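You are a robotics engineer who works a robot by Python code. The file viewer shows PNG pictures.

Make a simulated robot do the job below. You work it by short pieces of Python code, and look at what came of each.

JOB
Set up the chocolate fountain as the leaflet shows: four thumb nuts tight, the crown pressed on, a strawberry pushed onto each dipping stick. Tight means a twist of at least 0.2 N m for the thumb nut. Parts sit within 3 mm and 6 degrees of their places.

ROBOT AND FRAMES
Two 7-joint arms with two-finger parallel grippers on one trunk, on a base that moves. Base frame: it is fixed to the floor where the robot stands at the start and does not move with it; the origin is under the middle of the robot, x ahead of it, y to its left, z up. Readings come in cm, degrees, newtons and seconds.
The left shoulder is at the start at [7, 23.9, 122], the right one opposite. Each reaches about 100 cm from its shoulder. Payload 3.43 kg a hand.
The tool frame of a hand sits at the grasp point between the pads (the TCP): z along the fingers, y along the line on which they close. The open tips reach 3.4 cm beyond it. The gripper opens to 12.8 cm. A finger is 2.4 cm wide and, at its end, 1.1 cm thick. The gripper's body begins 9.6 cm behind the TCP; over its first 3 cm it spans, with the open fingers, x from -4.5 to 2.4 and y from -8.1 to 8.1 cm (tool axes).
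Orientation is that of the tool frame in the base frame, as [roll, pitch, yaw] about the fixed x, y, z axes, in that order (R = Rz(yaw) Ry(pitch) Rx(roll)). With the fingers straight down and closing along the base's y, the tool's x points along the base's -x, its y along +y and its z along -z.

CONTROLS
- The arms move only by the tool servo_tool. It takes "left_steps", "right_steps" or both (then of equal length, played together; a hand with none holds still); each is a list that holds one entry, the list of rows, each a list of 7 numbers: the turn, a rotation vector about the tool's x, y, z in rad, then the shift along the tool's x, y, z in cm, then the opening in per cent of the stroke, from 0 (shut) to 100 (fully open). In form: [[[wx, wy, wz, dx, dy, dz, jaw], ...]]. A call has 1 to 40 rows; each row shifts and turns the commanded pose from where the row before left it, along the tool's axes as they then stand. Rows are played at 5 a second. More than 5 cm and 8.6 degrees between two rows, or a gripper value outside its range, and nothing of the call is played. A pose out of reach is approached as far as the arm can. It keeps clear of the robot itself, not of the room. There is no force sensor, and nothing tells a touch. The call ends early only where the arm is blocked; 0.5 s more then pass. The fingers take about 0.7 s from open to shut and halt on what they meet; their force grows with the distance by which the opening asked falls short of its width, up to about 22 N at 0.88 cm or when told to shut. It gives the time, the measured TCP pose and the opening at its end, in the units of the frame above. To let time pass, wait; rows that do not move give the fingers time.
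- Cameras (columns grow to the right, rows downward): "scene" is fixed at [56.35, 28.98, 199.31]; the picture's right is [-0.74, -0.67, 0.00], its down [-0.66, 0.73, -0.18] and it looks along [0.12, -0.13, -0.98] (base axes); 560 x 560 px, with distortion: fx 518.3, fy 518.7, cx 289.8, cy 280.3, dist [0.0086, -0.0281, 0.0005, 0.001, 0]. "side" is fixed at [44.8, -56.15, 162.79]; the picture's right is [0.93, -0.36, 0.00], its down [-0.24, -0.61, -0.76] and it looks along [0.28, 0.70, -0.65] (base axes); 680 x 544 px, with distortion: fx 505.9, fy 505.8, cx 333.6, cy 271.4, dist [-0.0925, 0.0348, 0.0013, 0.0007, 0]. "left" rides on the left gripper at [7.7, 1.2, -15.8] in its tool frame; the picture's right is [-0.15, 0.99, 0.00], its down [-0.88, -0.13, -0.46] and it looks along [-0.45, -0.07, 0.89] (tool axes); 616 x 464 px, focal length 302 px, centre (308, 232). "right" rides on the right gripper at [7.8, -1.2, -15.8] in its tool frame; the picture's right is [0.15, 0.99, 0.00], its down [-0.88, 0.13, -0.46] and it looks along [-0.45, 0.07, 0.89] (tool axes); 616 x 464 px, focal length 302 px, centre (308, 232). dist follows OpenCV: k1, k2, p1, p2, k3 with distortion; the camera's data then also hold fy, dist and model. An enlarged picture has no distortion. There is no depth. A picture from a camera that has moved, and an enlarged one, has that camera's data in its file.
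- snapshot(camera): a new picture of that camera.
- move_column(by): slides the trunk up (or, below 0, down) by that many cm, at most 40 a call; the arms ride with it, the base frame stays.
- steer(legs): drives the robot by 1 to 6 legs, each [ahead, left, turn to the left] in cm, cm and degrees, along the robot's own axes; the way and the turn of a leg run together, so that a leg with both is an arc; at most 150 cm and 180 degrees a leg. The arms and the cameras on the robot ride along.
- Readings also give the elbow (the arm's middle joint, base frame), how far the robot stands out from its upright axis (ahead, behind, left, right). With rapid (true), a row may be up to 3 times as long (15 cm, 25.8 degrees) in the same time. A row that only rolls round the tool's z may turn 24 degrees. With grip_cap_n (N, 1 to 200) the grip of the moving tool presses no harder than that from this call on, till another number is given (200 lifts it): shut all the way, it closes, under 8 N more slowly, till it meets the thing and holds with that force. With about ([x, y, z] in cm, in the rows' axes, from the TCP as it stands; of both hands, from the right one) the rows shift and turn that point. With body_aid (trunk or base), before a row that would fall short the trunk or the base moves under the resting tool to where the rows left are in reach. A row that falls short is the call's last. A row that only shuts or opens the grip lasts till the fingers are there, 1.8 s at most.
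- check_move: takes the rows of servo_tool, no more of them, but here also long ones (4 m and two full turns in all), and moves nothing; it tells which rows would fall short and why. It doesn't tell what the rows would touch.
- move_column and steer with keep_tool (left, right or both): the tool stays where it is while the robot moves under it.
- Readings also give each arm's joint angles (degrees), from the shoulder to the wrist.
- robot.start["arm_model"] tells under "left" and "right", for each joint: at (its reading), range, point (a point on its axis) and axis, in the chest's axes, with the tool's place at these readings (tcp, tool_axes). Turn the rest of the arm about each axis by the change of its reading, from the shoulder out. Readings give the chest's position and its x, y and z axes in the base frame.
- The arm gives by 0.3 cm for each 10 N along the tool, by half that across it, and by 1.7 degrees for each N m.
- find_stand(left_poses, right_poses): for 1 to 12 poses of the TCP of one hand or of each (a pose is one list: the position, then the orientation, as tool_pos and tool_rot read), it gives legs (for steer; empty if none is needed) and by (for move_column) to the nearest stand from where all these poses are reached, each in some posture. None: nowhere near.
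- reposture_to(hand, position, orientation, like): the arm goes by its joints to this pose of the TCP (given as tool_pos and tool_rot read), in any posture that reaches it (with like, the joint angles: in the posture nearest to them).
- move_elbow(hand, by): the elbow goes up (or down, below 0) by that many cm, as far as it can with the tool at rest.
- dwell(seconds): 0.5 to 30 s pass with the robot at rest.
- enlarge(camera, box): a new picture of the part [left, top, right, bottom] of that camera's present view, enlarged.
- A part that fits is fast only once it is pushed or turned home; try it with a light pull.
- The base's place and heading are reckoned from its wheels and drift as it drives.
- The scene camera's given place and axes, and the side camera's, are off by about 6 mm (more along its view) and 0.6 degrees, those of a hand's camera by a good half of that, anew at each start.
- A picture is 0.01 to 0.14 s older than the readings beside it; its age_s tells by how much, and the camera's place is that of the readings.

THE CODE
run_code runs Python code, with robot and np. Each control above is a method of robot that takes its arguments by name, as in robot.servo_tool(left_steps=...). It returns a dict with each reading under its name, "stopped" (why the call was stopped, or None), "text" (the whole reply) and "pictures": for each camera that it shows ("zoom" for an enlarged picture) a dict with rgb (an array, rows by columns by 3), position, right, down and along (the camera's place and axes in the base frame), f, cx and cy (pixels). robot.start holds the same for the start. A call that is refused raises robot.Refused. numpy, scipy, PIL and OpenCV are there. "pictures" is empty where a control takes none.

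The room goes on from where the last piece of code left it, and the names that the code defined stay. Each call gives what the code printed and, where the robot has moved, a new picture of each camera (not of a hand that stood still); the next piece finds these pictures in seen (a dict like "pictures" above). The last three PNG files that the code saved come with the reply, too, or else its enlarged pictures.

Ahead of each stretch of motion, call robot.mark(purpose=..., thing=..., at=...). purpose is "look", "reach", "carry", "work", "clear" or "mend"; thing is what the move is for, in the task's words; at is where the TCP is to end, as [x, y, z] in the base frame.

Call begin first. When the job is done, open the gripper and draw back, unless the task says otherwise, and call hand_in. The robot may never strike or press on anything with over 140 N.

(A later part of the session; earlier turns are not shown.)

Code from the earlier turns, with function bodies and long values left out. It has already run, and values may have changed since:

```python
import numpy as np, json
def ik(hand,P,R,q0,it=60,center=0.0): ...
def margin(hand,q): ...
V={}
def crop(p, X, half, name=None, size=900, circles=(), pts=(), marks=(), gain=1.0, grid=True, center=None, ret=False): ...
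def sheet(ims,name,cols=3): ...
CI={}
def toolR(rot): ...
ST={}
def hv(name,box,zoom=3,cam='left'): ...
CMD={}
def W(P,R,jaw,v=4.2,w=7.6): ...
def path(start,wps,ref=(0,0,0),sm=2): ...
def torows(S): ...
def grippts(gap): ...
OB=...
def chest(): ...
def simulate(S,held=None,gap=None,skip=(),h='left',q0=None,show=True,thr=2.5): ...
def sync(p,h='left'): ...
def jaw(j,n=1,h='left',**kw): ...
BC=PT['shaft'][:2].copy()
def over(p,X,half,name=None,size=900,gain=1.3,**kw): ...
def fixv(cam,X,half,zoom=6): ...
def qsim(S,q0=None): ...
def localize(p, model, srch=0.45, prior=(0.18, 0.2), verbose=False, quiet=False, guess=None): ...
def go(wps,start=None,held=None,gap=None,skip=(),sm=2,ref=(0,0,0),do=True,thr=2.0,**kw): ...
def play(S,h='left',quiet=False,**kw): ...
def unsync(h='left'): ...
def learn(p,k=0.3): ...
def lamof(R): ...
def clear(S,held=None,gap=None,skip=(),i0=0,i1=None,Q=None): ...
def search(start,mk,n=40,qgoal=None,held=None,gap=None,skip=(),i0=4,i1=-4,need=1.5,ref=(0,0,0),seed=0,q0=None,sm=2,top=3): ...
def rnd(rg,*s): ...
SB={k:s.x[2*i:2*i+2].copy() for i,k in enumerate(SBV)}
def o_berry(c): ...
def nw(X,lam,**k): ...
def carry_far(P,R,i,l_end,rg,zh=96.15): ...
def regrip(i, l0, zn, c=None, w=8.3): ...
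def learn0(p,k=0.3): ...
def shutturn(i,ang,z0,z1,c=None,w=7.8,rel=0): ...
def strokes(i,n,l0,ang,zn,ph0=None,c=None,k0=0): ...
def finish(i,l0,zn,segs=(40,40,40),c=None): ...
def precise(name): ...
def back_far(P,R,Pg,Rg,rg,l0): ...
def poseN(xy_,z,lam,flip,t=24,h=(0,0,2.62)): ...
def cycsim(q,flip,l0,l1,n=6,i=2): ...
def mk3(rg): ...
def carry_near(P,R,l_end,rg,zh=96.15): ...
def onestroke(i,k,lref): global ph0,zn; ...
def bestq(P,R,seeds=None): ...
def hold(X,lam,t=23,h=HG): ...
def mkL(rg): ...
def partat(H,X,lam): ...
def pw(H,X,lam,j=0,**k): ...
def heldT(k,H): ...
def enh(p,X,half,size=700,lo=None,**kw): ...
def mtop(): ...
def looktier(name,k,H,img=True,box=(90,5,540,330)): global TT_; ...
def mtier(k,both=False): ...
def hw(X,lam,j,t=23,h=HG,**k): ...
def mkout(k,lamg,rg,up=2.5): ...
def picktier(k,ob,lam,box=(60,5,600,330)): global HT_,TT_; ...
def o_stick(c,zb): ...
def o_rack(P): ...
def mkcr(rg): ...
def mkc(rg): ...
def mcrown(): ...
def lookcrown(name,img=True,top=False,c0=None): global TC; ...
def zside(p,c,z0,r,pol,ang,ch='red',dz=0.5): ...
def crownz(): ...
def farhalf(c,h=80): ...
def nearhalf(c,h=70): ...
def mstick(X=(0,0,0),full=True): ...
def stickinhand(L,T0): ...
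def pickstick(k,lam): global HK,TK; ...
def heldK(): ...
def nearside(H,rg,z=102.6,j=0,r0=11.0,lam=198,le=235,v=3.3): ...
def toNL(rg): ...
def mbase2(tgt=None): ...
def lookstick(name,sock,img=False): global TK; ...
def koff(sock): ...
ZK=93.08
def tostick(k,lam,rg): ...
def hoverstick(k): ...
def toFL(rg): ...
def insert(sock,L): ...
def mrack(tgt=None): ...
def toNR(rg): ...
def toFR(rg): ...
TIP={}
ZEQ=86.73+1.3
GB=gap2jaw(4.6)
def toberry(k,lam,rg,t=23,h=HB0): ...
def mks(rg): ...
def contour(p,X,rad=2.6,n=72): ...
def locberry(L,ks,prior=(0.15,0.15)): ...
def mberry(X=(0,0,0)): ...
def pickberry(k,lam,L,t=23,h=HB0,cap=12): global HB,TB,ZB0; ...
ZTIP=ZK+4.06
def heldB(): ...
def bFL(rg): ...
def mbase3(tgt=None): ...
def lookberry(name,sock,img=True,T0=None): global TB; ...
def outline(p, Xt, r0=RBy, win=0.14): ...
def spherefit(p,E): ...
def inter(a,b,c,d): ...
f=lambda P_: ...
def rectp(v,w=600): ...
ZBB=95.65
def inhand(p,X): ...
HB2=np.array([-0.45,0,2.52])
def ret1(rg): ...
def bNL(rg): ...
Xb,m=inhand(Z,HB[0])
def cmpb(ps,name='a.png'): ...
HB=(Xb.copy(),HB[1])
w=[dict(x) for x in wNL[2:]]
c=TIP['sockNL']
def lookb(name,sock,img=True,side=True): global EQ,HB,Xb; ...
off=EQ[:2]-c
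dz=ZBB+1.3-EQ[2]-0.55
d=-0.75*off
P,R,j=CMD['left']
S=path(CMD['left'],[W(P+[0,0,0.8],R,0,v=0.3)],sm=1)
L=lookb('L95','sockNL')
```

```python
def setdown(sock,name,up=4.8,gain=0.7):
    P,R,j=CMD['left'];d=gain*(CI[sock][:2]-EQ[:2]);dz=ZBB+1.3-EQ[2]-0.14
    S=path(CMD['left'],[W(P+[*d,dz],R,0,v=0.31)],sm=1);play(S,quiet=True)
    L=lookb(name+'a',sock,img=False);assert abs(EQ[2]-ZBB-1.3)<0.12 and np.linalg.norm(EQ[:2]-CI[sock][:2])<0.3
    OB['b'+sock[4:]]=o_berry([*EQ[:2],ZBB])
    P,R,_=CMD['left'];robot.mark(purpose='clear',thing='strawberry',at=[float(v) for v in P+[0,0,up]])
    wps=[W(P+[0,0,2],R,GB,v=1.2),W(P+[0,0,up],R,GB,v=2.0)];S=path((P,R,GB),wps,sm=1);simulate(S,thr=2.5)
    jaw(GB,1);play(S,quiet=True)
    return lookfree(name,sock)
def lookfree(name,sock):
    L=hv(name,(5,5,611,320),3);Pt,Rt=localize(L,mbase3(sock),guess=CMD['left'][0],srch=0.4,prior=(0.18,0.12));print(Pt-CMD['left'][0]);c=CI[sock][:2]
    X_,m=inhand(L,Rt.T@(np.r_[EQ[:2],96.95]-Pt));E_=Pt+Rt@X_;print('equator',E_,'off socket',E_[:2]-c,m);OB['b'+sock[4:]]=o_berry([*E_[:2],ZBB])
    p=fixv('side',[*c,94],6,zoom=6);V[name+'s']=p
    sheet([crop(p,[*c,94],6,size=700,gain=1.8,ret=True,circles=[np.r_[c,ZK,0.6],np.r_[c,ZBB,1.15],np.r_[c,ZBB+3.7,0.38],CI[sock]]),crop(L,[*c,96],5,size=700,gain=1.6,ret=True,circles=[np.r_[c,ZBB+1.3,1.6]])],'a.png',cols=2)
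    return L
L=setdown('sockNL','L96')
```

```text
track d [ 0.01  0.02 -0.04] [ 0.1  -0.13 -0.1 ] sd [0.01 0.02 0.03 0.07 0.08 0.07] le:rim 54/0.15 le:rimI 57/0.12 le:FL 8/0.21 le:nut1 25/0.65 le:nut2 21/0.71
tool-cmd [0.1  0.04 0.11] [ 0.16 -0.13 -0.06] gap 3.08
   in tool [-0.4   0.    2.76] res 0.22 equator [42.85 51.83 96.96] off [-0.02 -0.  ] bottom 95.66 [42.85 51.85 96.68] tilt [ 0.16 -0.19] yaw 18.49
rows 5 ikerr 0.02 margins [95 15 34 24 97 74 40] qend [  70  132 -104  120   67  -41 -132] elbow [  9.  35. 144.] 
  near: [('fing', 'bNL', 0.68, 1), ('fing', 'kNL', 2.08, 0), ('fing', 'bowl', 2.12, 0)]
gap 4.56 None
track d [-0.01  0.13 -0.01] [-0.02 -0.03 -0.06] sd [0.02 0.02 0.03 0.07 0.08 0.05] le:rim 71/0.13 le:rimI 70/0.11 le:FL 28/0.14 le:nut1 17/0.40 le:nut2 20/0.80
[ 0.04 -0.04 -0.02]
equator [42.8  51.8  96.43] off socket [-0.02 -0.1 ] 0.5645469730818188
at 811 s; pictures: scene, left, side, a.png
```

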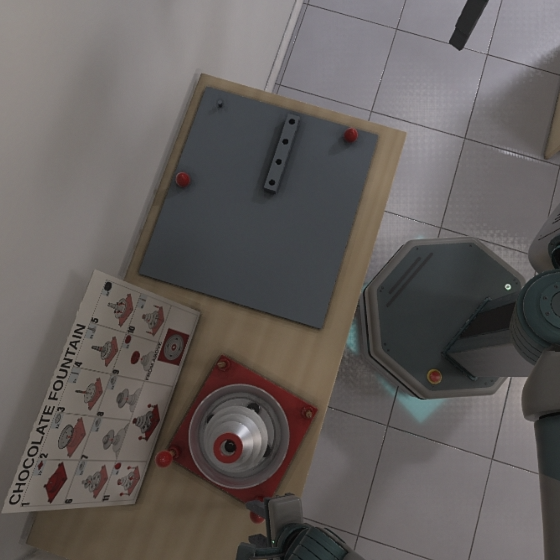

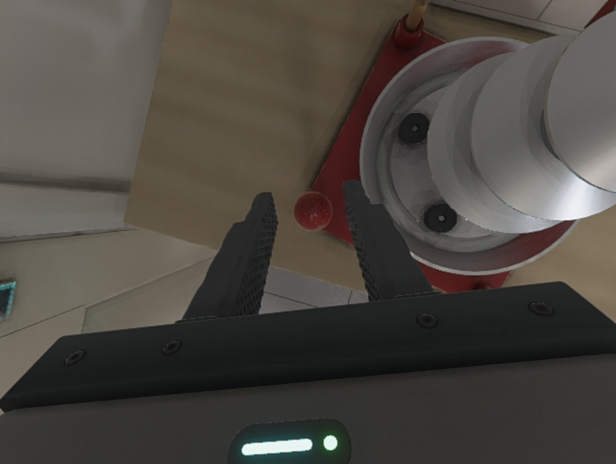

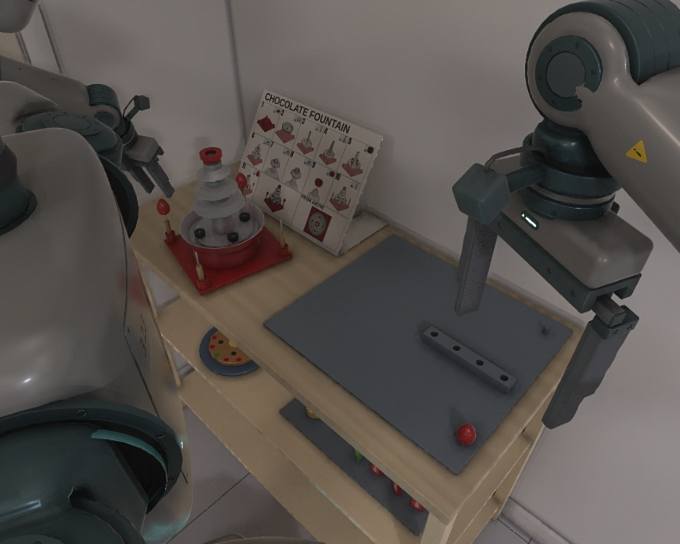

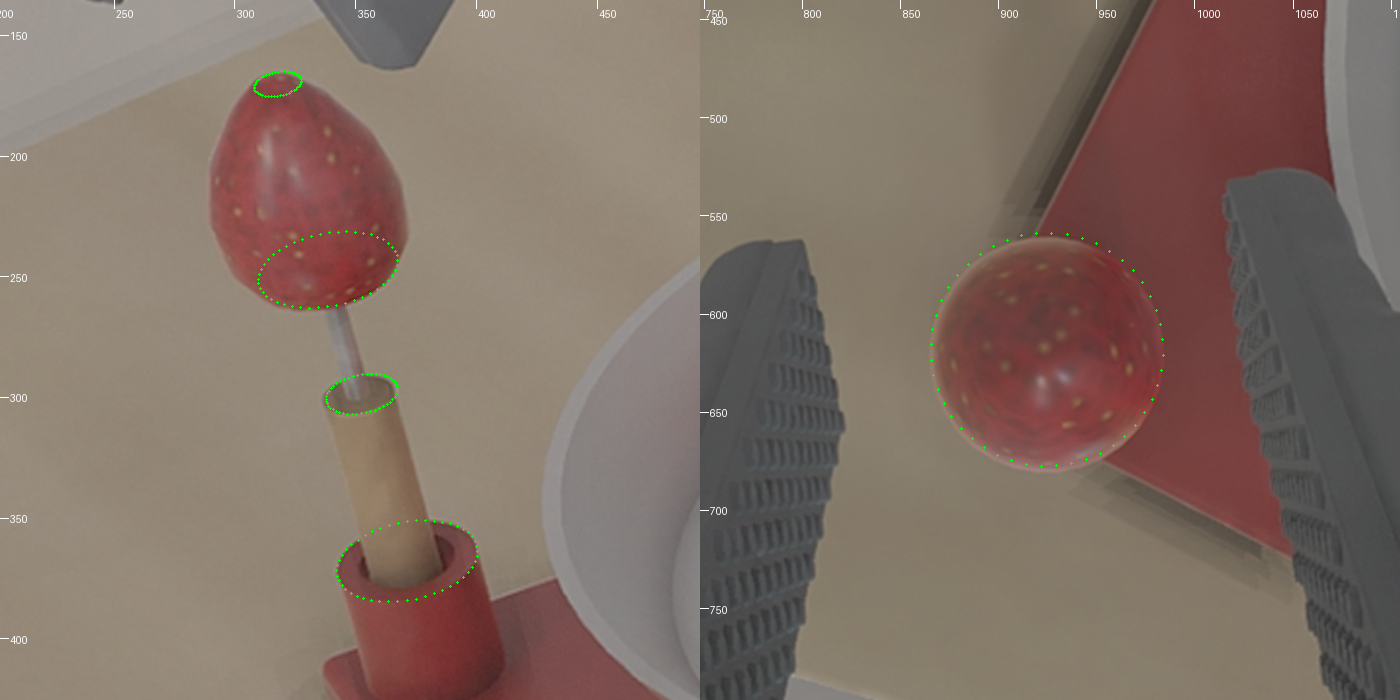

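```python
from scipy.spatial import cKDTree
OB['bNL']=o_berry([42.82,51.82,ZBB]);learn(L,0.3)
Pr,Rr_=np.array(ST['right_tool_pos']),toolR(ST['right_tool_rot']);G_r=np.vstack([v@Rr_.T+Pr for v in grippts(ST['right_finger_gap']).values()]);KR=cKDTree(G_r);print(G_r.min(0),G_r.max(0),ST['right_elbow'])
OB['rhand']=lambda P:KR.query(P)[0]-0.5
print({k:(v.min(0),v.max(0)) for k,v in grippts(4.6).items()})
HBs=(Xb.copy(),HB[1]);st=unsync();X0=st[0]+st[1]@HBs[0];l0=lamof(st[1]);print(X0,l0)
def ret2(rg):
    a=rnd(rg,3,3,1,10,20);lam=195+a[4]
    ns,le=nearside(HBs,rg,z=102.2,j=GB,r0=12.4,lam=195,le=l0-2)
    w=ns[::-1]+[hw(np.array([73,2,100])+a[:3],(lam+200)/2+a[3],GB,23,HB2)]+toberry('sb4',lam,rg,23,HB2)
    w[0]['v']=2.2
    for x in w: x['lam']=lam
    return w
w=search(st,ret2,n=40,skip=('sb4',),i0=2,need=1.6,ref=HBs[0]);print(w[0]['lam'])
S,q=go(w,start=st,ref=HBs[0],do=False,thr=6)
```

```text
actual-raw [-0.08 -0.18  0.04] [ 0.13  0.13 -0.01]
[ 59.07 -42.64 126.76] [ 76.39 -26.22 159.7 ] [73.66, -64.22, 138.39]
{'fing': (array([-2.4, -4.1, -9.6]), array([2.4, 4.1, 3.4])), 'body': (array([ -6.  ,  -7.  , -29.51]), array([ 6. ,  7. , -9.6])), 'cam': (array([  5.5 ,  -1.6 , -20.26]), array([ 11.3 ,   4.2 , -14.54]))}
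[ 42.84  51.86 101.6 ] 228.05789090335034
none of 0
Traceback (most recent call last):
  File "code223", line 14, in <module>
    w=search(st,ret2,n=40,skip=('sb4',),i0=2,need=1.6,ref=HBs[0]);print(w[0]['lam'])
                                                                        ~^^^
TypeError: 'NoneType' object is not subscriptable
at 811 s; pictures: none, as the robot has not moved
```

```python
w=ret2(None);S=path(st,w,ref=HBs[0]);q=np.array(ST['left_joint angles'],float);cp,cR=chest()
for i,(P,R,j) in enumerate(S):
    q,e,pts=ik('left',cR.T@(P-cp),cR.T@R,q);print(i,P.round(1),round(lamof(R)),q.round().astype(int),'%.2f'%e,margin('left',q).min().round())
print(robot.check_move(left_steps=[torows(S)[:40]])['text'])
```

```text
0 [ 42.4  51.3 104.3] 228 [  69  132 -104  120   67  -40 -131] 0.00 15.0
1 [ 42.2  50.8 104.3] 227 [  69  132 -104  121   66  -40 -132] 0.00 15.0
2 [ 41.6  49.3 104.5] 225 [  69  134 -105  123   65  -39 -132] 0.00 13.0
3 [ 40.9  47.3 104.7] 223 [  69  136 -106  126   64  -39 -133] 0.00 11.0
4 [ 40.6  45.  104.8] 220 [  68  137 -106  130   62  -38 -135] 0.00 10.0
5 [ 41.   42.4 104.9] 215 [  68  138 -107  133   60  -37 -136] 0.00 9.0
6 [ 42.3  39.6 104.9] 208 [  68  137 -107  137   59  -37 -138] 0.00 7.0
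7 [ 44.1  37.  104.9] 202 [  68  135 -107  139   57  -38 -139] 0.00 5.0
8 [ 46.4  34.8 104.9] 198 [  68  132 -106  142   55  -40 -139] 0.00 2.0
9 [ 49.1  33.1 104.9] 196 [  70  128 -104  143   54  -44 -136] 0.00 1.0
10 [ 52.1  32.  104.9] 195 [  71  123 -103  143   53  -48 -131] 0.00 1.0
11 [ 55.4  31.4 104.9] 196 [  73  117 -101  143   53  -53 -127] 0.00 1.0
12 [ 59.   30.6 104.9] 197 [  75  111 -100  141   53  -57 -121] 0.00 3.0
13 [ 61.8  28.6 104.7] 199 [  76  105 -100  142   52  -62 -114] 0.00 2.0
14 [ 63.6  25.2 104.4] 199 [  77   99 -100  144   49  -67 -106] 0.00 0.0
15 [ 65.   21.3 104.1] 199 [  77   91 -101  144   48  -71 -100] 1.20 0.0
16 [ 66.5  17.5 103.8] 198 [  77   84 -101  144   47  -76  -93] 1.98 0.0
17 [ 68.   13.6 103.5] 198 [  78   75 -102  144   46  -80  -86] 2.17 0.0
18 [ 69.4   9.8 103.1] 198 [  79   67 -103  144   46  -85  -79] 1.76 0.0
19 [ 70.9   5.9 102.8] 198 [  79   59 -103  144   47  -88  -73] 0.81 0.0
20 [ 72.3   2.  102.4] 197 [  78   52 -102  143   47  -92  -68] 0.00 1.0
21 [ 73.4  -1.9 101.8] 197 [  78   45 -102  140   48  -94  -65] 0.00 4.0
22 [ 74.4  -5.9 101.1] 197 [  77   38 -101  137   49  -95  -63] 0.00 7.0
23 [ 75.3  -9.8 100.4] 196 [  76   32 -101  133   49  -96  -61] 0.00 11.0
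24 [ 76.3 -13.8  99.7] 196 [  76   26 -100  128   50  -97  -60] 0.00 16.0
25 [ 77.3 -17.8  98.9] 196 [  75   20 -100  123   50  -97  -60] 0.00 18.0
26 [ 78.4 -20.9  98. ] 195 [  74   16 -100  118   50  -96  -61] 0.00 19.0
27 [ 79.7 -22.2  96.7] 195 [  74   14 -100  114   49  -94  -63] 0.00 21.0
28 [ 80.6 -22.3  95.2] 195 [  73   14 -101  111   48  -92  -64] 0.00 23.0
29 [ 80.9 -22.2  94.1] 195 [  72   14 -102  110   47  -91  -65] 0.00 24.0
30 [ 80.9 -22.2  93.7] 195 [  72   14 -102  109   47  -91  -65] 0.00 24.0
left hand would fall short: row 15, 16, 17, 18, 19, 20, 21, 22, 23, 24, 25 (row 15: joint 4 at its end (1 is at the shoulder); short by 4.4 cm and 0.0 degrees; another posture of the arm reaches the last pose; with body_aid the robot looks for a place from which the rows are in reach)
at 811 s; pictures: scene, side
```

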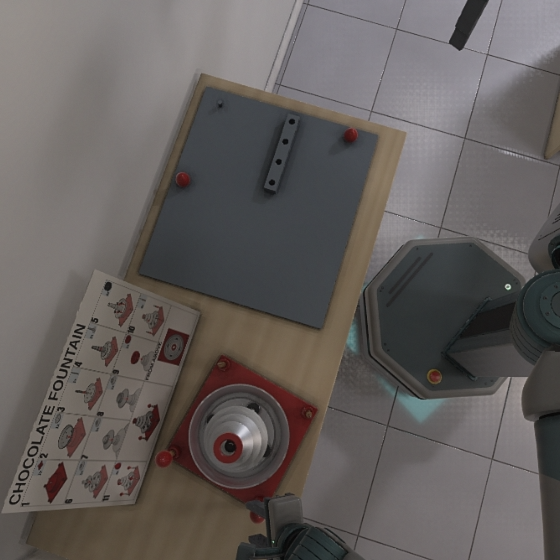

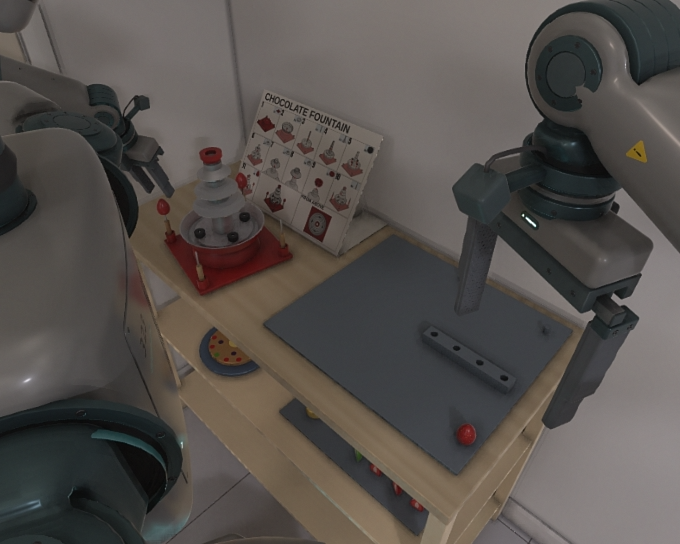

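```python
def ret2(rg):
    a=rnd(rg,2,3,1,10,20,2,2,0.6);lam=195+a[4]
    ns,le=nearside(HBs,rg,z=101.0,j=GB,r0=12.0,lam=195,le=l0-2)
    ns=ns[::-1];ns[0]['P'][2]+=0.9;ns[0]['v']=2.2
    w=ns+[pw(HBs,np.array([71+a[5],24+a[6],99.6+a[7]]),205+a[3]*.5,GB),hw(np.array([79,3,98])+a[:3],(lam+205)/2+a[3],GB,23,HB2)]+toberry('sb4',lam,rg,23,HB2)
    for x in w: x['lam']=lam
    return w
w=search(st,ret2,n=60,skip=('sb4',),i0=2,need=1.6,ref=HBs[0]);print(w[0]['lam'])
S,q=go(w,start=st,ref=HBs[0],do=False,thr=6)
```

```text
cost 20.5 rows 31 [ 68  17 -98 112  43 -90 -78] [96 11 39  4 97 20 25] [ 2  8  2  4  3  6 11] (np.float64(1.9447346711739661), 'tierL', 10)
184.6761188458854
rows 31 ikerr 0.00 margins [96 11 39  4 97 20 25] qend [ 68  17 -98 112  43 -90 -78] elbow [ 73.  11. 120.] 
  near: [('fing', 'sb4', 1.39, 31), ('fing', 'tierL', 1.93, 10), ('fing', 'bNL', 2.31, 1), ('fing', 'tierM', 2.62, 11), ('body', 'rhand', 2.91, 27), ('body', 'crown', 3.21, 12), ('fing', 'tray', 3.37, 31), ('fing', 'kNR', 3.4, 8), ('fing', 'tierS', 3.81, 11), ('arm', 'rhand', 3.95, 28), ('fing', 'kNL', 4.14, 1), ('body', 'tower', 4.3, 12), ('body', 'tierS', 4.45, 12), ('fing', 'kFR', 5.21, 14), ('fing', 'tower', 5.31, 10), ('fing', 'crown', 5.58, 11), ('fing', 'bowl', 5.77, 12)]
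every row is in reach
at 811 s; pictures: scene, side
```

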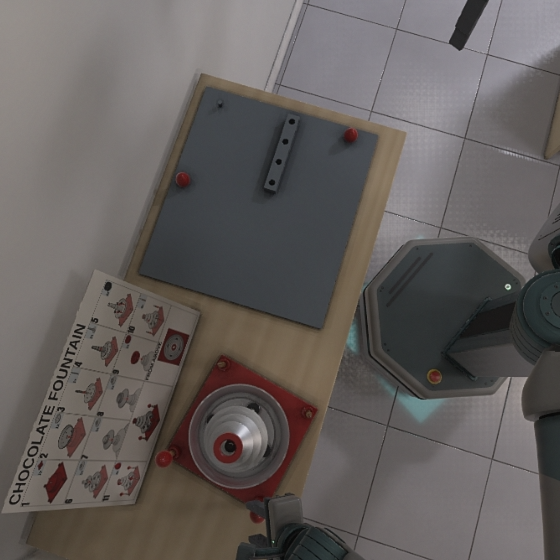

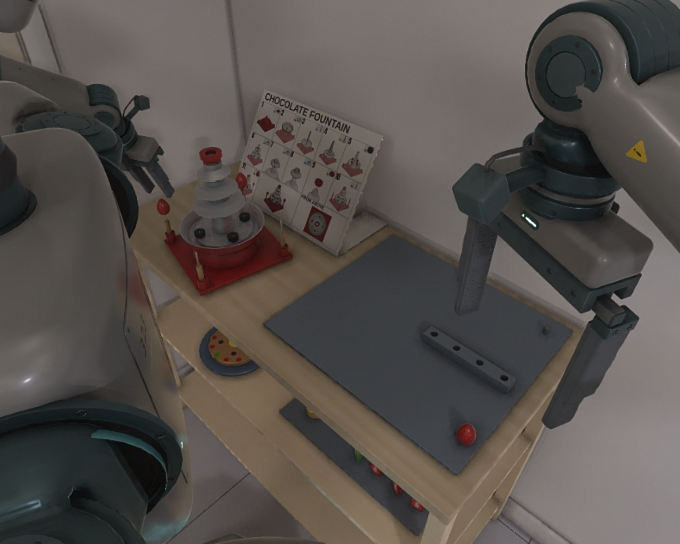

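```python
OB['rhand']=lambda P:KR.query(P)[0]-4.5
def ret2(rg):
    a=rnd(rg,2,3,1,10,10,2,2,0.6);lam=168+a[4]
    ns,le=nearside(HBs,rg,z=101.0,j=GB,r0=12.2,lam=195,le=l0-2)
    ns=ns[::-1];ns[0]['P'][2]+=0.9;ns[0]['v']=2.2;Pg,Rg=hold([*SB['sb4'],ZEQ],lam,23,HB2)
    w=ns+[pw(HBs,np.array([71+a[5],24+a[6],99.6+a[7]]),200+a[3]*.5,GB),hw(np.array([79,3,96.5])+a[:3],(lam+200)/2+a[3],GB,23,HB2),W(Pg+[0,5,5.9],Rg,GB),W(Pg+[0,0.3,5.2],Rg,GB,v=2.4),W(Pg+[0,0,3.2],Rg,GB,v=1.3)]
    for x in w: x['lam']=lam
    return w
w=search(st,ret2,n=80,skip=('sb4',),i0=2,need=1.7,ref=HBs[0]);print(w[0]['lam'])
S,q=go(w,start=st,ref=HBs[0],do=False,thr=5)
```

```text
cost 18.5 rows 30 [  72   19 -102  113   43  -83  -84] [93 11 38  5 97 31 22] [ 2  8  2  3  3  6 11] (np.float64(1.8589002020457006), 'tierL', 9)
175.000564085098
rows 30 ikerr 0.01 margins [93 11 38  5 97 31 22] qend [  72   19 -102  113   43  -83  -84] elbow [ 73.  12. 122.] 
  near: [('fing', 'sb4', 1.39, 30), ('body', 'rhand', 1.46, 27), ('fing', 'tierL', 1.72, 9), ('fing', 'bNL', 2.19, 2), ('arm', 'rhand', 2.29, 28), ('fing', 'kNR', 2.53, 8), ('fing', 'tierM', 2.59, 10), ('body', 'crown', 3.07, 11), ('fing', 'tray', 3.37, 30), ('fing', 'kNL', 4.1, 1), ('body', 'tower', 4.11, 11), ('fing', 'tierS', 4.18, 11), ('body', 'tierS', 4.27, 11)]
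every row is in reach
at 811 s; pictures: scene, side
```

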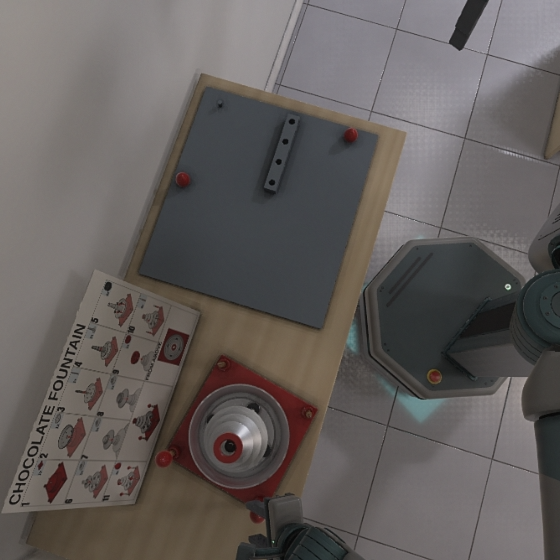

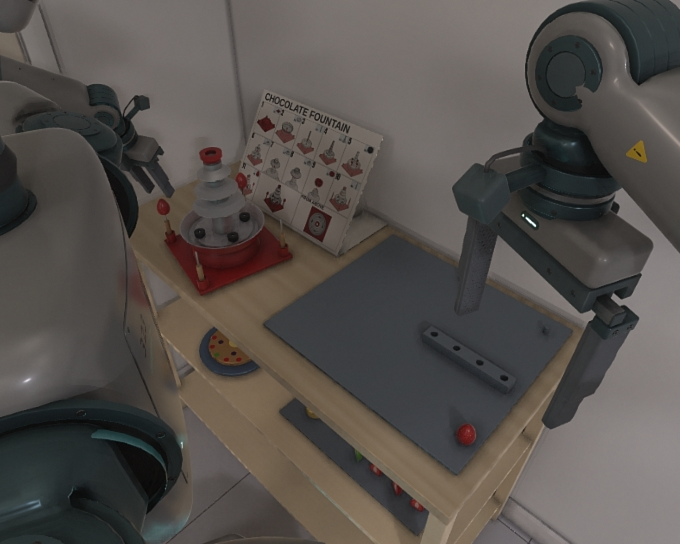

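```python
lam4=w[0]['lam'];w3=[dict(x) for x in w]
for x in w3[1:7]:
    X=x['P']+x['R']@HBs[0];u=(X[:2]-BC)/np.linalg.norm(X[:2]-BC);x['P']=x['P']+np.r_[0.55*u,0]
S,q=go(w3,start=st,ref=HBs[0],do=False,thr=3)
Q,bad,mm,sp=qsim(S,None);cl=clear(S,None,None,('sb4','rhand'),1,-1,Q);print(bad,mm,cl)
assert bad<0.1 and mm.min()>2.5 and cl[0]>2.0
robot.mark(purpose='reach',thing='strawberry',at=[float(v) for v in hold([*SB['sb4'],ZEQ],lam4,23,HB2)[0]])
play(S)
L=hv('Lp',(5,5,611,320),3)
Pt,Rt=localize(L,mberry([*SB['sb4'],ZEQ]),guess=CMD['left'][0],prior=([.15,.15,.06],0.12));print(Pt-CMD['left'][0])
over(L,[*SB['sb4'],ZEQ],5,name='a.png',size=700,gain=1.6)
```

```text
rows 30 ikerr 0.01 margins [92 11 37  4 97 32 22] qend [  72   19 -103  113   44  -82  -83] elbow [ 73.  12. 122.] 
  near: [('fing', 'sb4', 1.39, 30), ('body', 'rhand', 1.47, 27), ('fing', 'bNL', 2.19, 2), ('fing', 'tierL', 2.24, 9), ('arm', 'rhand', 2.28, 28), ('fing', 'kNR', 2.53, 8)]
every row is in reach
0.009717984833593468 [92.06 10.54 37.49  3.72 97.1  31.83 21.72] (np.float64(2.194208591866559), 'bNL', 2)
t 818.2 cmd [ 80.92 -21.96  93.73] read-cmd [ 0.06  0.12 -0.16] [ 0.27 -0.12  0.22] cam-cmd [ 0.46  0.18 -0.02] [ 0.21 -0.25  0.13] gap 4.56 
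  q [67.9, 19.7, -98.1, 114.5, 41.1, -86.6, -86.0] elbow [72.65, 12.63, 119.77] chest [28.0, -23.0, 135.8]
track d [-0.11 -0.06  0.02] [-0.    0.01 -0.  ] sd [0.01 0.01 0.04 0.12 0.12 0.12] le:b 72/0.09
[ 0.15  0.08 -0.08]
at 818 s; pictures: scene, left, side, a.png
```

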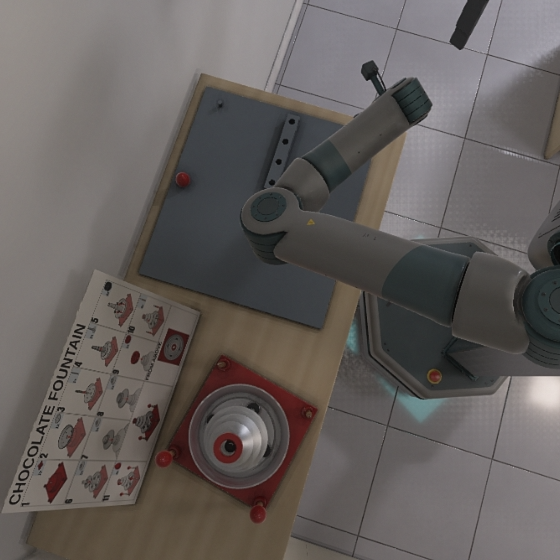

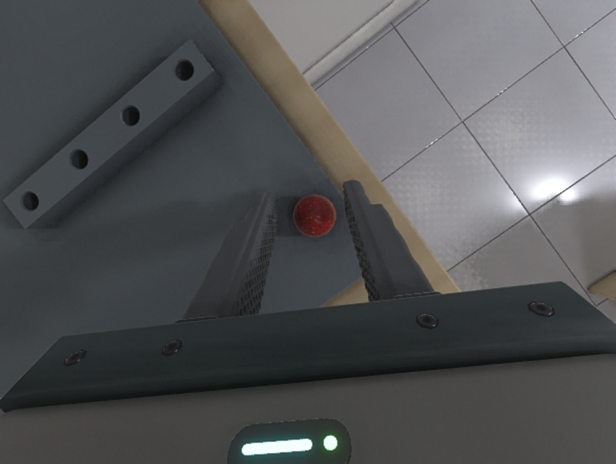

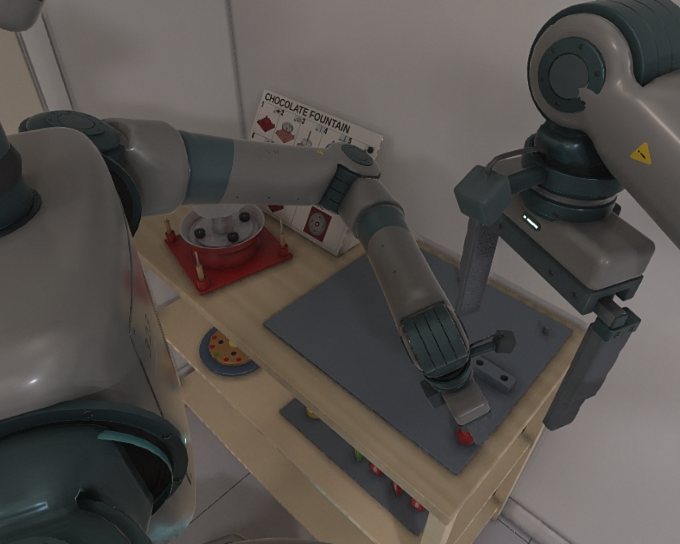

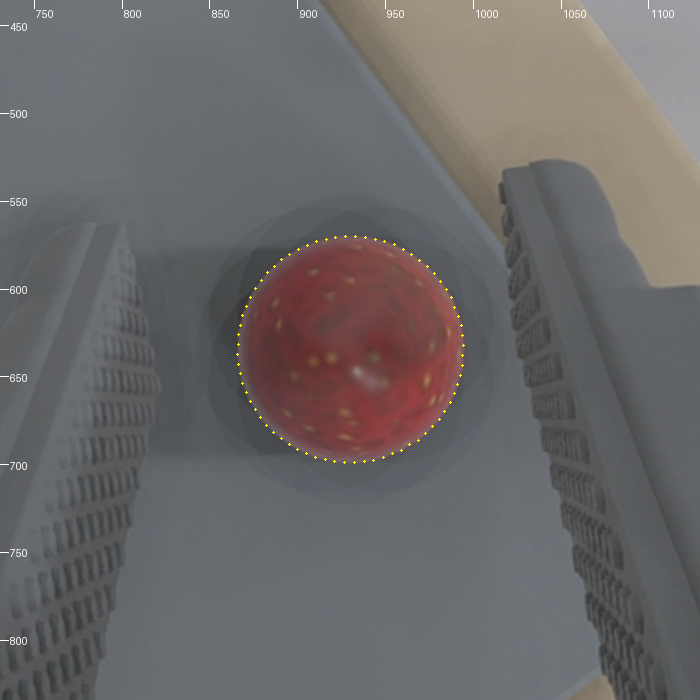

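```python
pickberry('sb4',lam4,L,t=23,h=HB2,cap=12)
Xb,m=inhand(ZB0,HB[0]);print(Xb,m)
st=unsync();X0=st[0]+st[1]@HB[0];l0=lamof(st[1]);print(X0,l0)
HBp=(HB[0]+[-0.21,0,0.49],HB[1]);X0p=st[0]+st[1]@HBp[0]
def bNR(rg):
    a=rnd(rg,3,3,1,12,3,3,1,10,8);c=TIP['sockNR'];le=324+a[8]
    return [pw(HBp,X0p+[0,0,2],l0,v=1.4),pw(HBp,X0p+[0,4,5],l0+5,v=3),pw(HBp,np.array([75,0,97])+a[:3],228+a[3],w=8.3),pw(HBp,np.array([61,20,100])+a[4:7],285+a[7],w=8.3),pw(HBp,[*(c+[3,-2.5]),100.8],le-8,w=8.3,v=3.5),pw(HBp,[*c,100.3],le,v=2.0),pw(HBp,[*c,ZTIP+1.85],le,v=0.9)]
hb=heldB()+[-0.21,0,0.49]
w=search(st,bNR,n=80,held=hb,gap=3.1,skip=('kNR','rhand'),i0=4,i1=-1,need=1.8,ref=HBp[0])
S,q=go(w,start=st,held=hb,gap=3.1,ref=HBp[0],do=False,thr=4);print(lamof(w[-1]['R']))
```

```text
track d [-0.11 -0.06  0.02] [-0.    0.01 -0.  ] sd [0.01 0.01 0.04 0.12 0.12 0.12] le:b 72/0.09
actual-raw [ 0.15  0.08 -0.08] [ 0.24 -0.19  0.17]
sync [ 0.15  0.08 -0.08] [ 0.24 -0.19  0.17]
rows 6 ikerr 0.01 margins [102  42  47  30 123  29  85] qend [  65   19 -100  111   39  -83  -87] elbow [ 72.  12. 118.] 
  near: [('fing', 'tray', 0.21, 6), ('fing', 'sb4', 0.38, 6), ('body', 'rhand', 2.36, 0), ('arm', 'rhand', 3.09, 0)]
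gap 3.08 None
track d [-0.04 -0.01  0.01] [-0.  0. -0.] sd [0.01 0.01 0.02 0.12 0.12 0.12] le:b 53/0.14
actual-raw [ 0.13  0.03 -0.02] [-0.08  0.29 -0.3 ]
equator in tool [-0.51 -0.01  2.54]
[-0.55 -0.01  2.61] 0.1759031852694502
[ 81.42 -22.03  88.05] 174.46620292748085
cost 22.6 rows 26 [ 50 101 -81 136  76 -86  10] [102  42  47   5  86   3  85] [1 6 2 3 3 4 6] (np.float64(3.988213557336465), 'tray', 4)
rows 26 ikerr 0.02 margins [102  42  48   5  86   3  85] qend [ 50 101 -81 136  76 -86  10] elbow [ 31.  44. 140.] 
  near: [('held', 'tray', -0.55, 0), ('fing', 'tray', 0.22, 0), ('held', 'kNR', 1.05, 26), ('fing', 'kNR', 1.89, 26), ('body', 'rhand', 2.71, 4), ('arm', 'rhand', 3.92, 3), ('arm', 'crown', 6.26, 14)]
every row is in reach
331.6750193361545
at 821 s; pictures: scene, left, side, a.png
```

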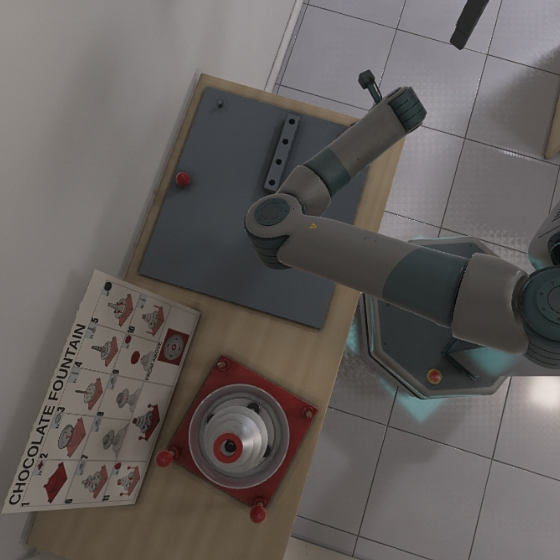

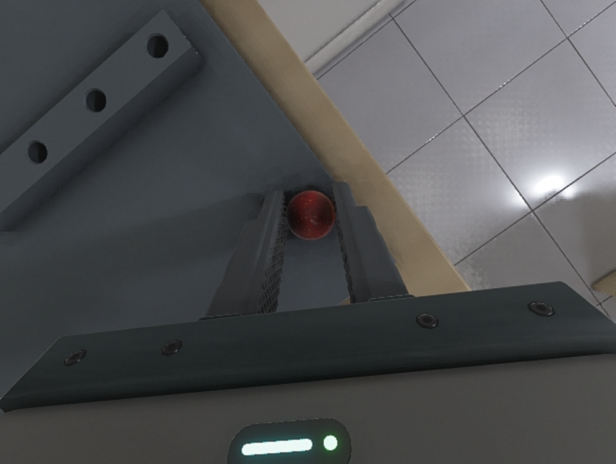

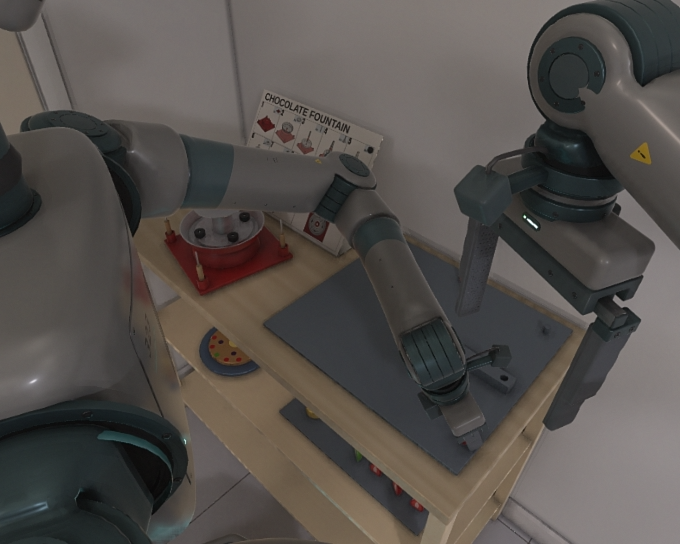

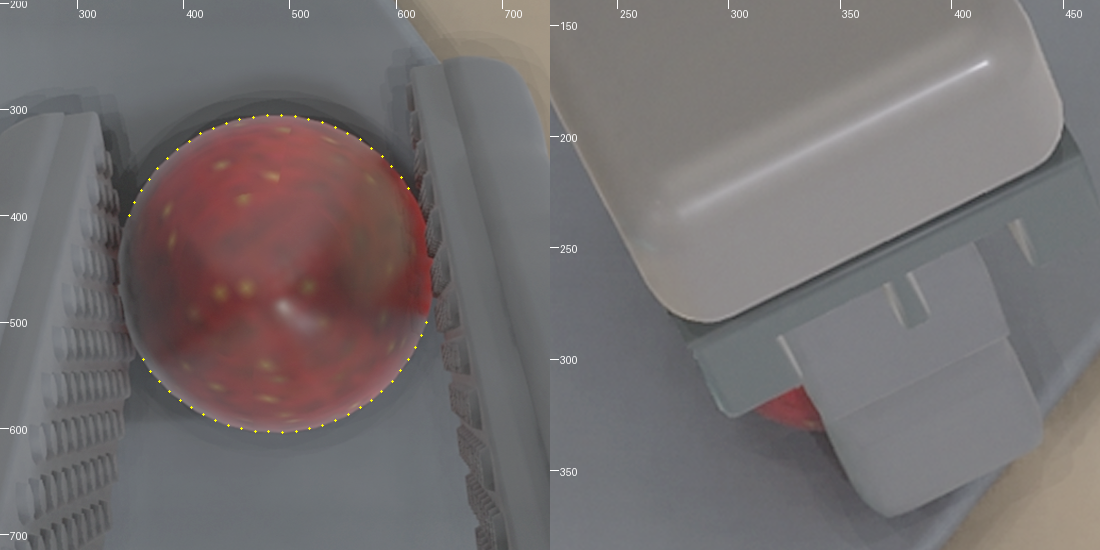

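```python
Q,bad,mm,sp=qsim(S,None)
for i in range(0,len(S),2): print(i,S[i][0].round(),round(lamof(S[i][1])),Q[i].round().astype(int),margin('left',Q[i]).round()[[3,5]])
def bNR(rg):
    a=rnd(rg,5,4,2.5,28,5,4,1.5,22,8);c=TIP['sockNR'];le=326+a[8]
    return [pw(HBp,X0p+[0,0,2],l0,v=1.4),pw(HBp,X0p+[0,4,4.5],l0+5,v=3),pw(HBp,np.array([77,0,95])+a[:3],228+a[3],w=8.3),pw(HBp,np.array([62,20,99])+a[4:7],285+a[7],w=8.3),pw(HBp,[*(c+[3,-2.5]),100.6],le-8,w=8.3,v=3.5),pw(HBp,[*c,100.2],le,v=2.0),pw(HBp,[*c,ZTIP+1.85],le,v=0.9)]
w=search(st,bNR,n=200,held=hb,gap=3.1,skip=('kNR','rhand'),i0=4,i1=-1,need=1.8,ref=HBp[0])
S,q=go(w,start=st,held=hb,gap=3.1,ref=HBp[0],do=False,thr=4);print(lamof(w[-1]['R']))
```

```text
0 [ 81. -22.  91.] 174 [  66   20 -100  112   39  -84  -87] [32. 32.]
2 [ 81. -22.  92.] 175 [ 67  20 -99 112  40 -84 -87] [32. 31.]
4 [ 81. -18.  95.] 180 [ 68  24 -96 118  43 -89 -83] [26. 26.]
6 [ 79. -12.  97.] 195 [ 68  29 -94 123  44 -96 -71] [21. 19.]
8 [78. -6. 98.] 212 [  66   35  -90  126   46 -102  -58] [18. 13.]
10 [76. -0. 99.] 228 [  65   41  -87  129   50 -107  -47] [15.  8.]
12 [ 73.   6. 100.] 245 [  63   49  -83  133   55 -111  -35] [11.  4.]
14 [ 69.  13. 102.] 261 [  61   59  -79  137   60 -111  -24] [7. 4.]
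16 [ 65.  20. 103.] 278 [  59   71  -76  138   65 -109  -16] [6. 6.]
18 [ 60.  24. 104.] 294 [  56   80  -74  139   70 -105   -7] [ 5. 10.]
20 [ 55.  27. 104.] 311 [ 54  89 -75 139  74 -99   3] [ 5. 16.]
22 [ 50.  30. 104.] 325 [ 52  97 -77 138  77 -92   9] [ 6. 23.]
24 [ 48.  31. 103.] 331 [ 51 101 -80 136  77 -87  10] [ 8. 28.]
26 [ 48.  32. 102.] 332 [ 50 101 -81 136  76 -86  10] [ 8. 29.]
cost 13.5 rows 26 [ 55 101 -85 136  76 -87  10] [101  42  47   6  87  11  85] [1 5 2 3 3 3 7] (np.float64(3.803079778019921), 'tray', 4)
rows 26 ikerr 0.02 margins [101  42  48   6  87  11  85] qend [ 55 101 -85 136  76 -87  10] elbow [ 30.  44. 139.] 
  near: [('held', 'tray', -0.55, 0), ('fing', 'tray', 0.22, 0), ('held', 'kNR', 1.05, 26), ('fing', 'kNR', 1.89, 26), ('body', 'rhand', 3.14, 4), ('arm', 'rhand', 4.07, 3), ('arm', 'crown', 6.9, 12)]
every row is in reach
331.32417656239033
at 821 s; pictures: scene, side
```

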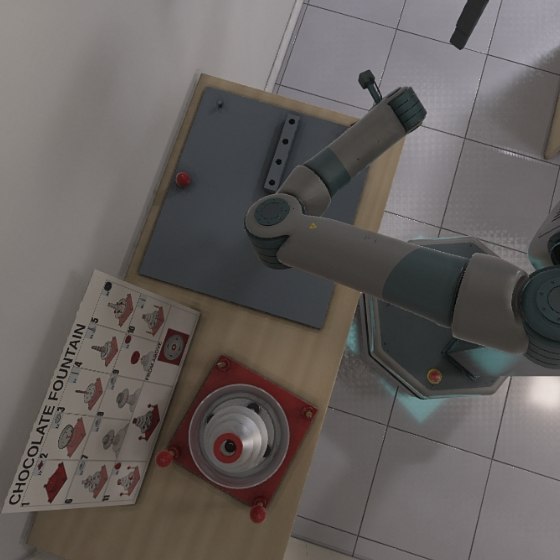

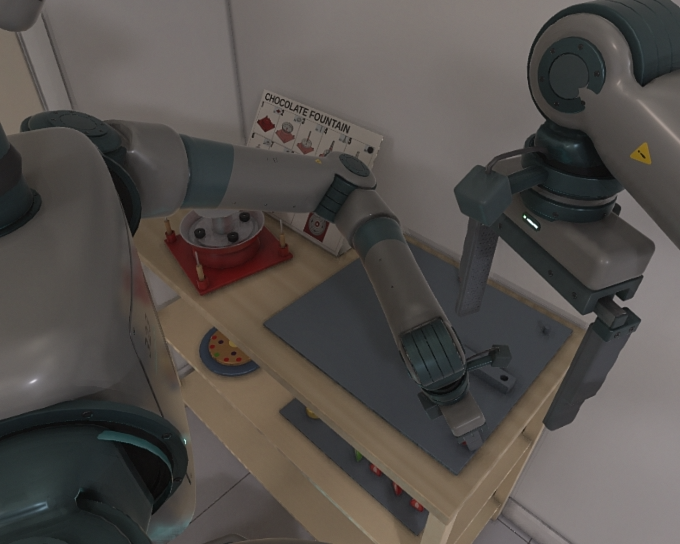

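```python
wNR=w
robot.mark(purpose='carry',thing='strawberry',at=[float(v) for v in w[-1]['P']])
go([pw(HBp,X0p+[0,0,2.6],l0,v=1.3)],start=st,held=heldB(),gap=3.1,ref=HBp[0],sm=1,quiet=True)
Z=hv('Zl',(230,140,390,290),6);Xb,m=inhand(Z,HBp[0]);print(Xb,m,ST['left_finger_gap'])
sheet(cmpb([ZB0,Z]),'a.png',cols=2)
```

```text
rows 3 ikerr 0.01 margins [102  42  48  31 122  30  85] qend [ 68  20 -98 113  42 -85 -87] elbow [ 72.  12. 120.] 
  near: [('held', 'tray', -0.02, 0), ('fing', 'tray', 0.22, 0), ('arm', 'rhand', 3.44, 3)]
every row is in reach
[-0.55 -0.    2.61] 0.15316483380459278 3.08
at 822 s; pictures: scene, left, side, a.png
```

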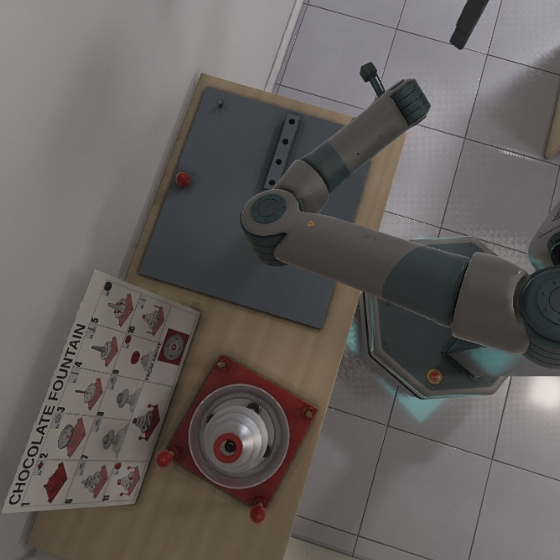

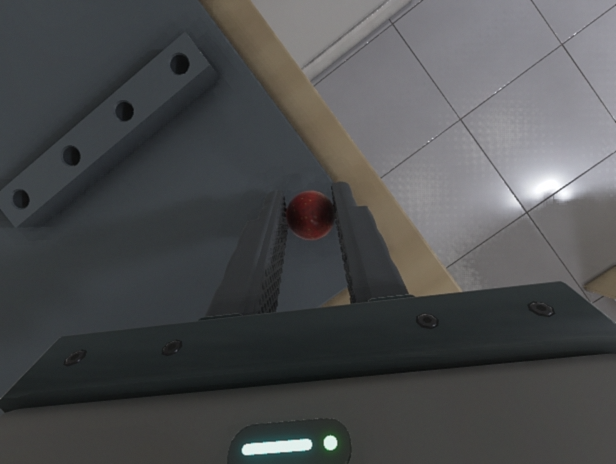

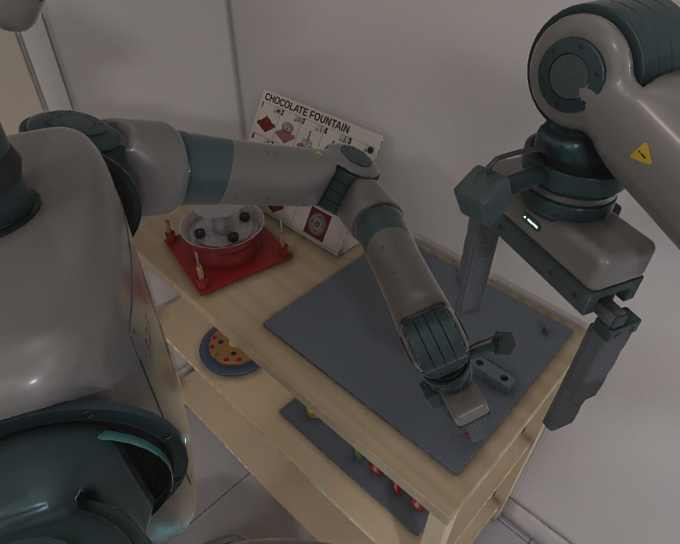

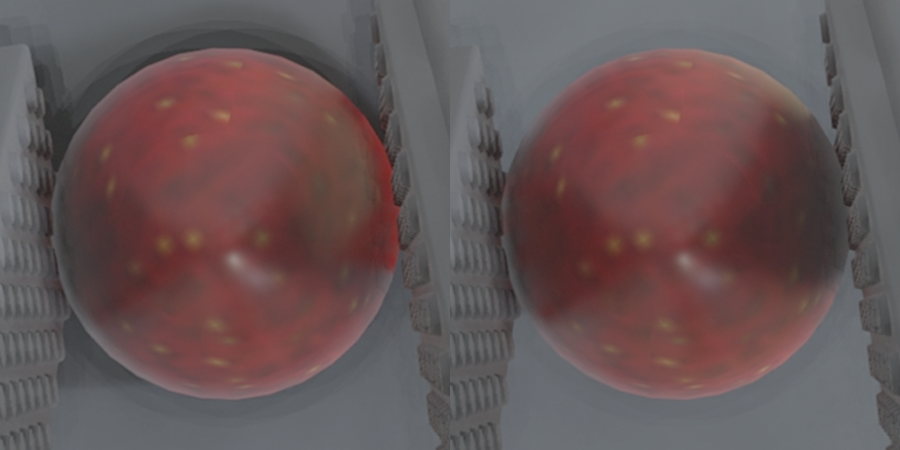

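```python
HB=(Xb.copy(),HB[1]);st=unsync();w=[dict(x) for x in wNR[1:]]
le=lamof(w[-1]['R']);c=TIP['sockNR']
w[-2]=pw(HB,[*c,100.6],le,v=2.0);w[-1]=pw(HB,[*c,ZTIP+2.0],le,v=0.9)
S,q=go(w,start=st,held=heldB(),gap=3.1,ref=HB[0],do=False,thr=3)
Q,bad,mm,sp=qsim(S,None);cl=clear(S,heldB(),3.1,('kNR',),0,-1,Q);print(bad,mm,cl);assert cl[0]>1.7 and bad<0.1
play(S)
L=lookb('L97','sockNR')
```

```text
rows 25 ikerr 0.01 margins [101  43  49   6  87  11  85] qend [ 55 101 -86 135  76 -87  10] elbow [ 30.  44. 139.] 
  near: [('held', 'kNR', 1.14, 25), ('fing', 'kNR', 1.7, 25), ('held', 'tray', 2.5, 0), ('body', 'rhand', 2.73, 0), ('fing', 'tray', 2.82, 0), ('arm', 'rhand', 3.43, 0)]
every row is in reach
0.008873273932293686 [101.38  42.9   48.9    5.52  86.86  11.23  85.76] (np.float64(2.5049466739367716), 'tray', 0)
t 828.5 cmd [ 47.76  31.58 101.77] read-cmd [ 0.04  0.12 -0.08] [-0.22 -0.17  0.04] cam-cmd [ 0.03  0.11 -0.09] [-0.15 -0.03  0.24] gap 3.08 
  q [54.8, 101.3, -85.9, 135.9, 75.6, -86.4, 9.9] elbow [30.1, 43.69, 139.21] chest [27.94, -22.9, 136.01]
track d [0.   0.1  0.03] [ 0.11 -0.   -0.15] sd [0.02 0.02 0.04 0.08 0.09 0.06] le:rim 43/0.13 le:rimI 41/0.09 le:NL 29/0.37 le:nut2 25/0.47 le:nut3 23/0.59
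tool-cmd [-0.07 -0.1  -0.09] [-0.29 -0.1   0.29] gap 3.08
   in tool [-0.83 -0.    3.2 ] res 0.44 equator [47.28 31.69 98.41] off [-0.04 -0.13] bottom 97.11 [47.25 31.71 99.05] tilt [-0.1   0.29] yaw 157.48
at 829 s; pictures: scene, left, side, a.png
```

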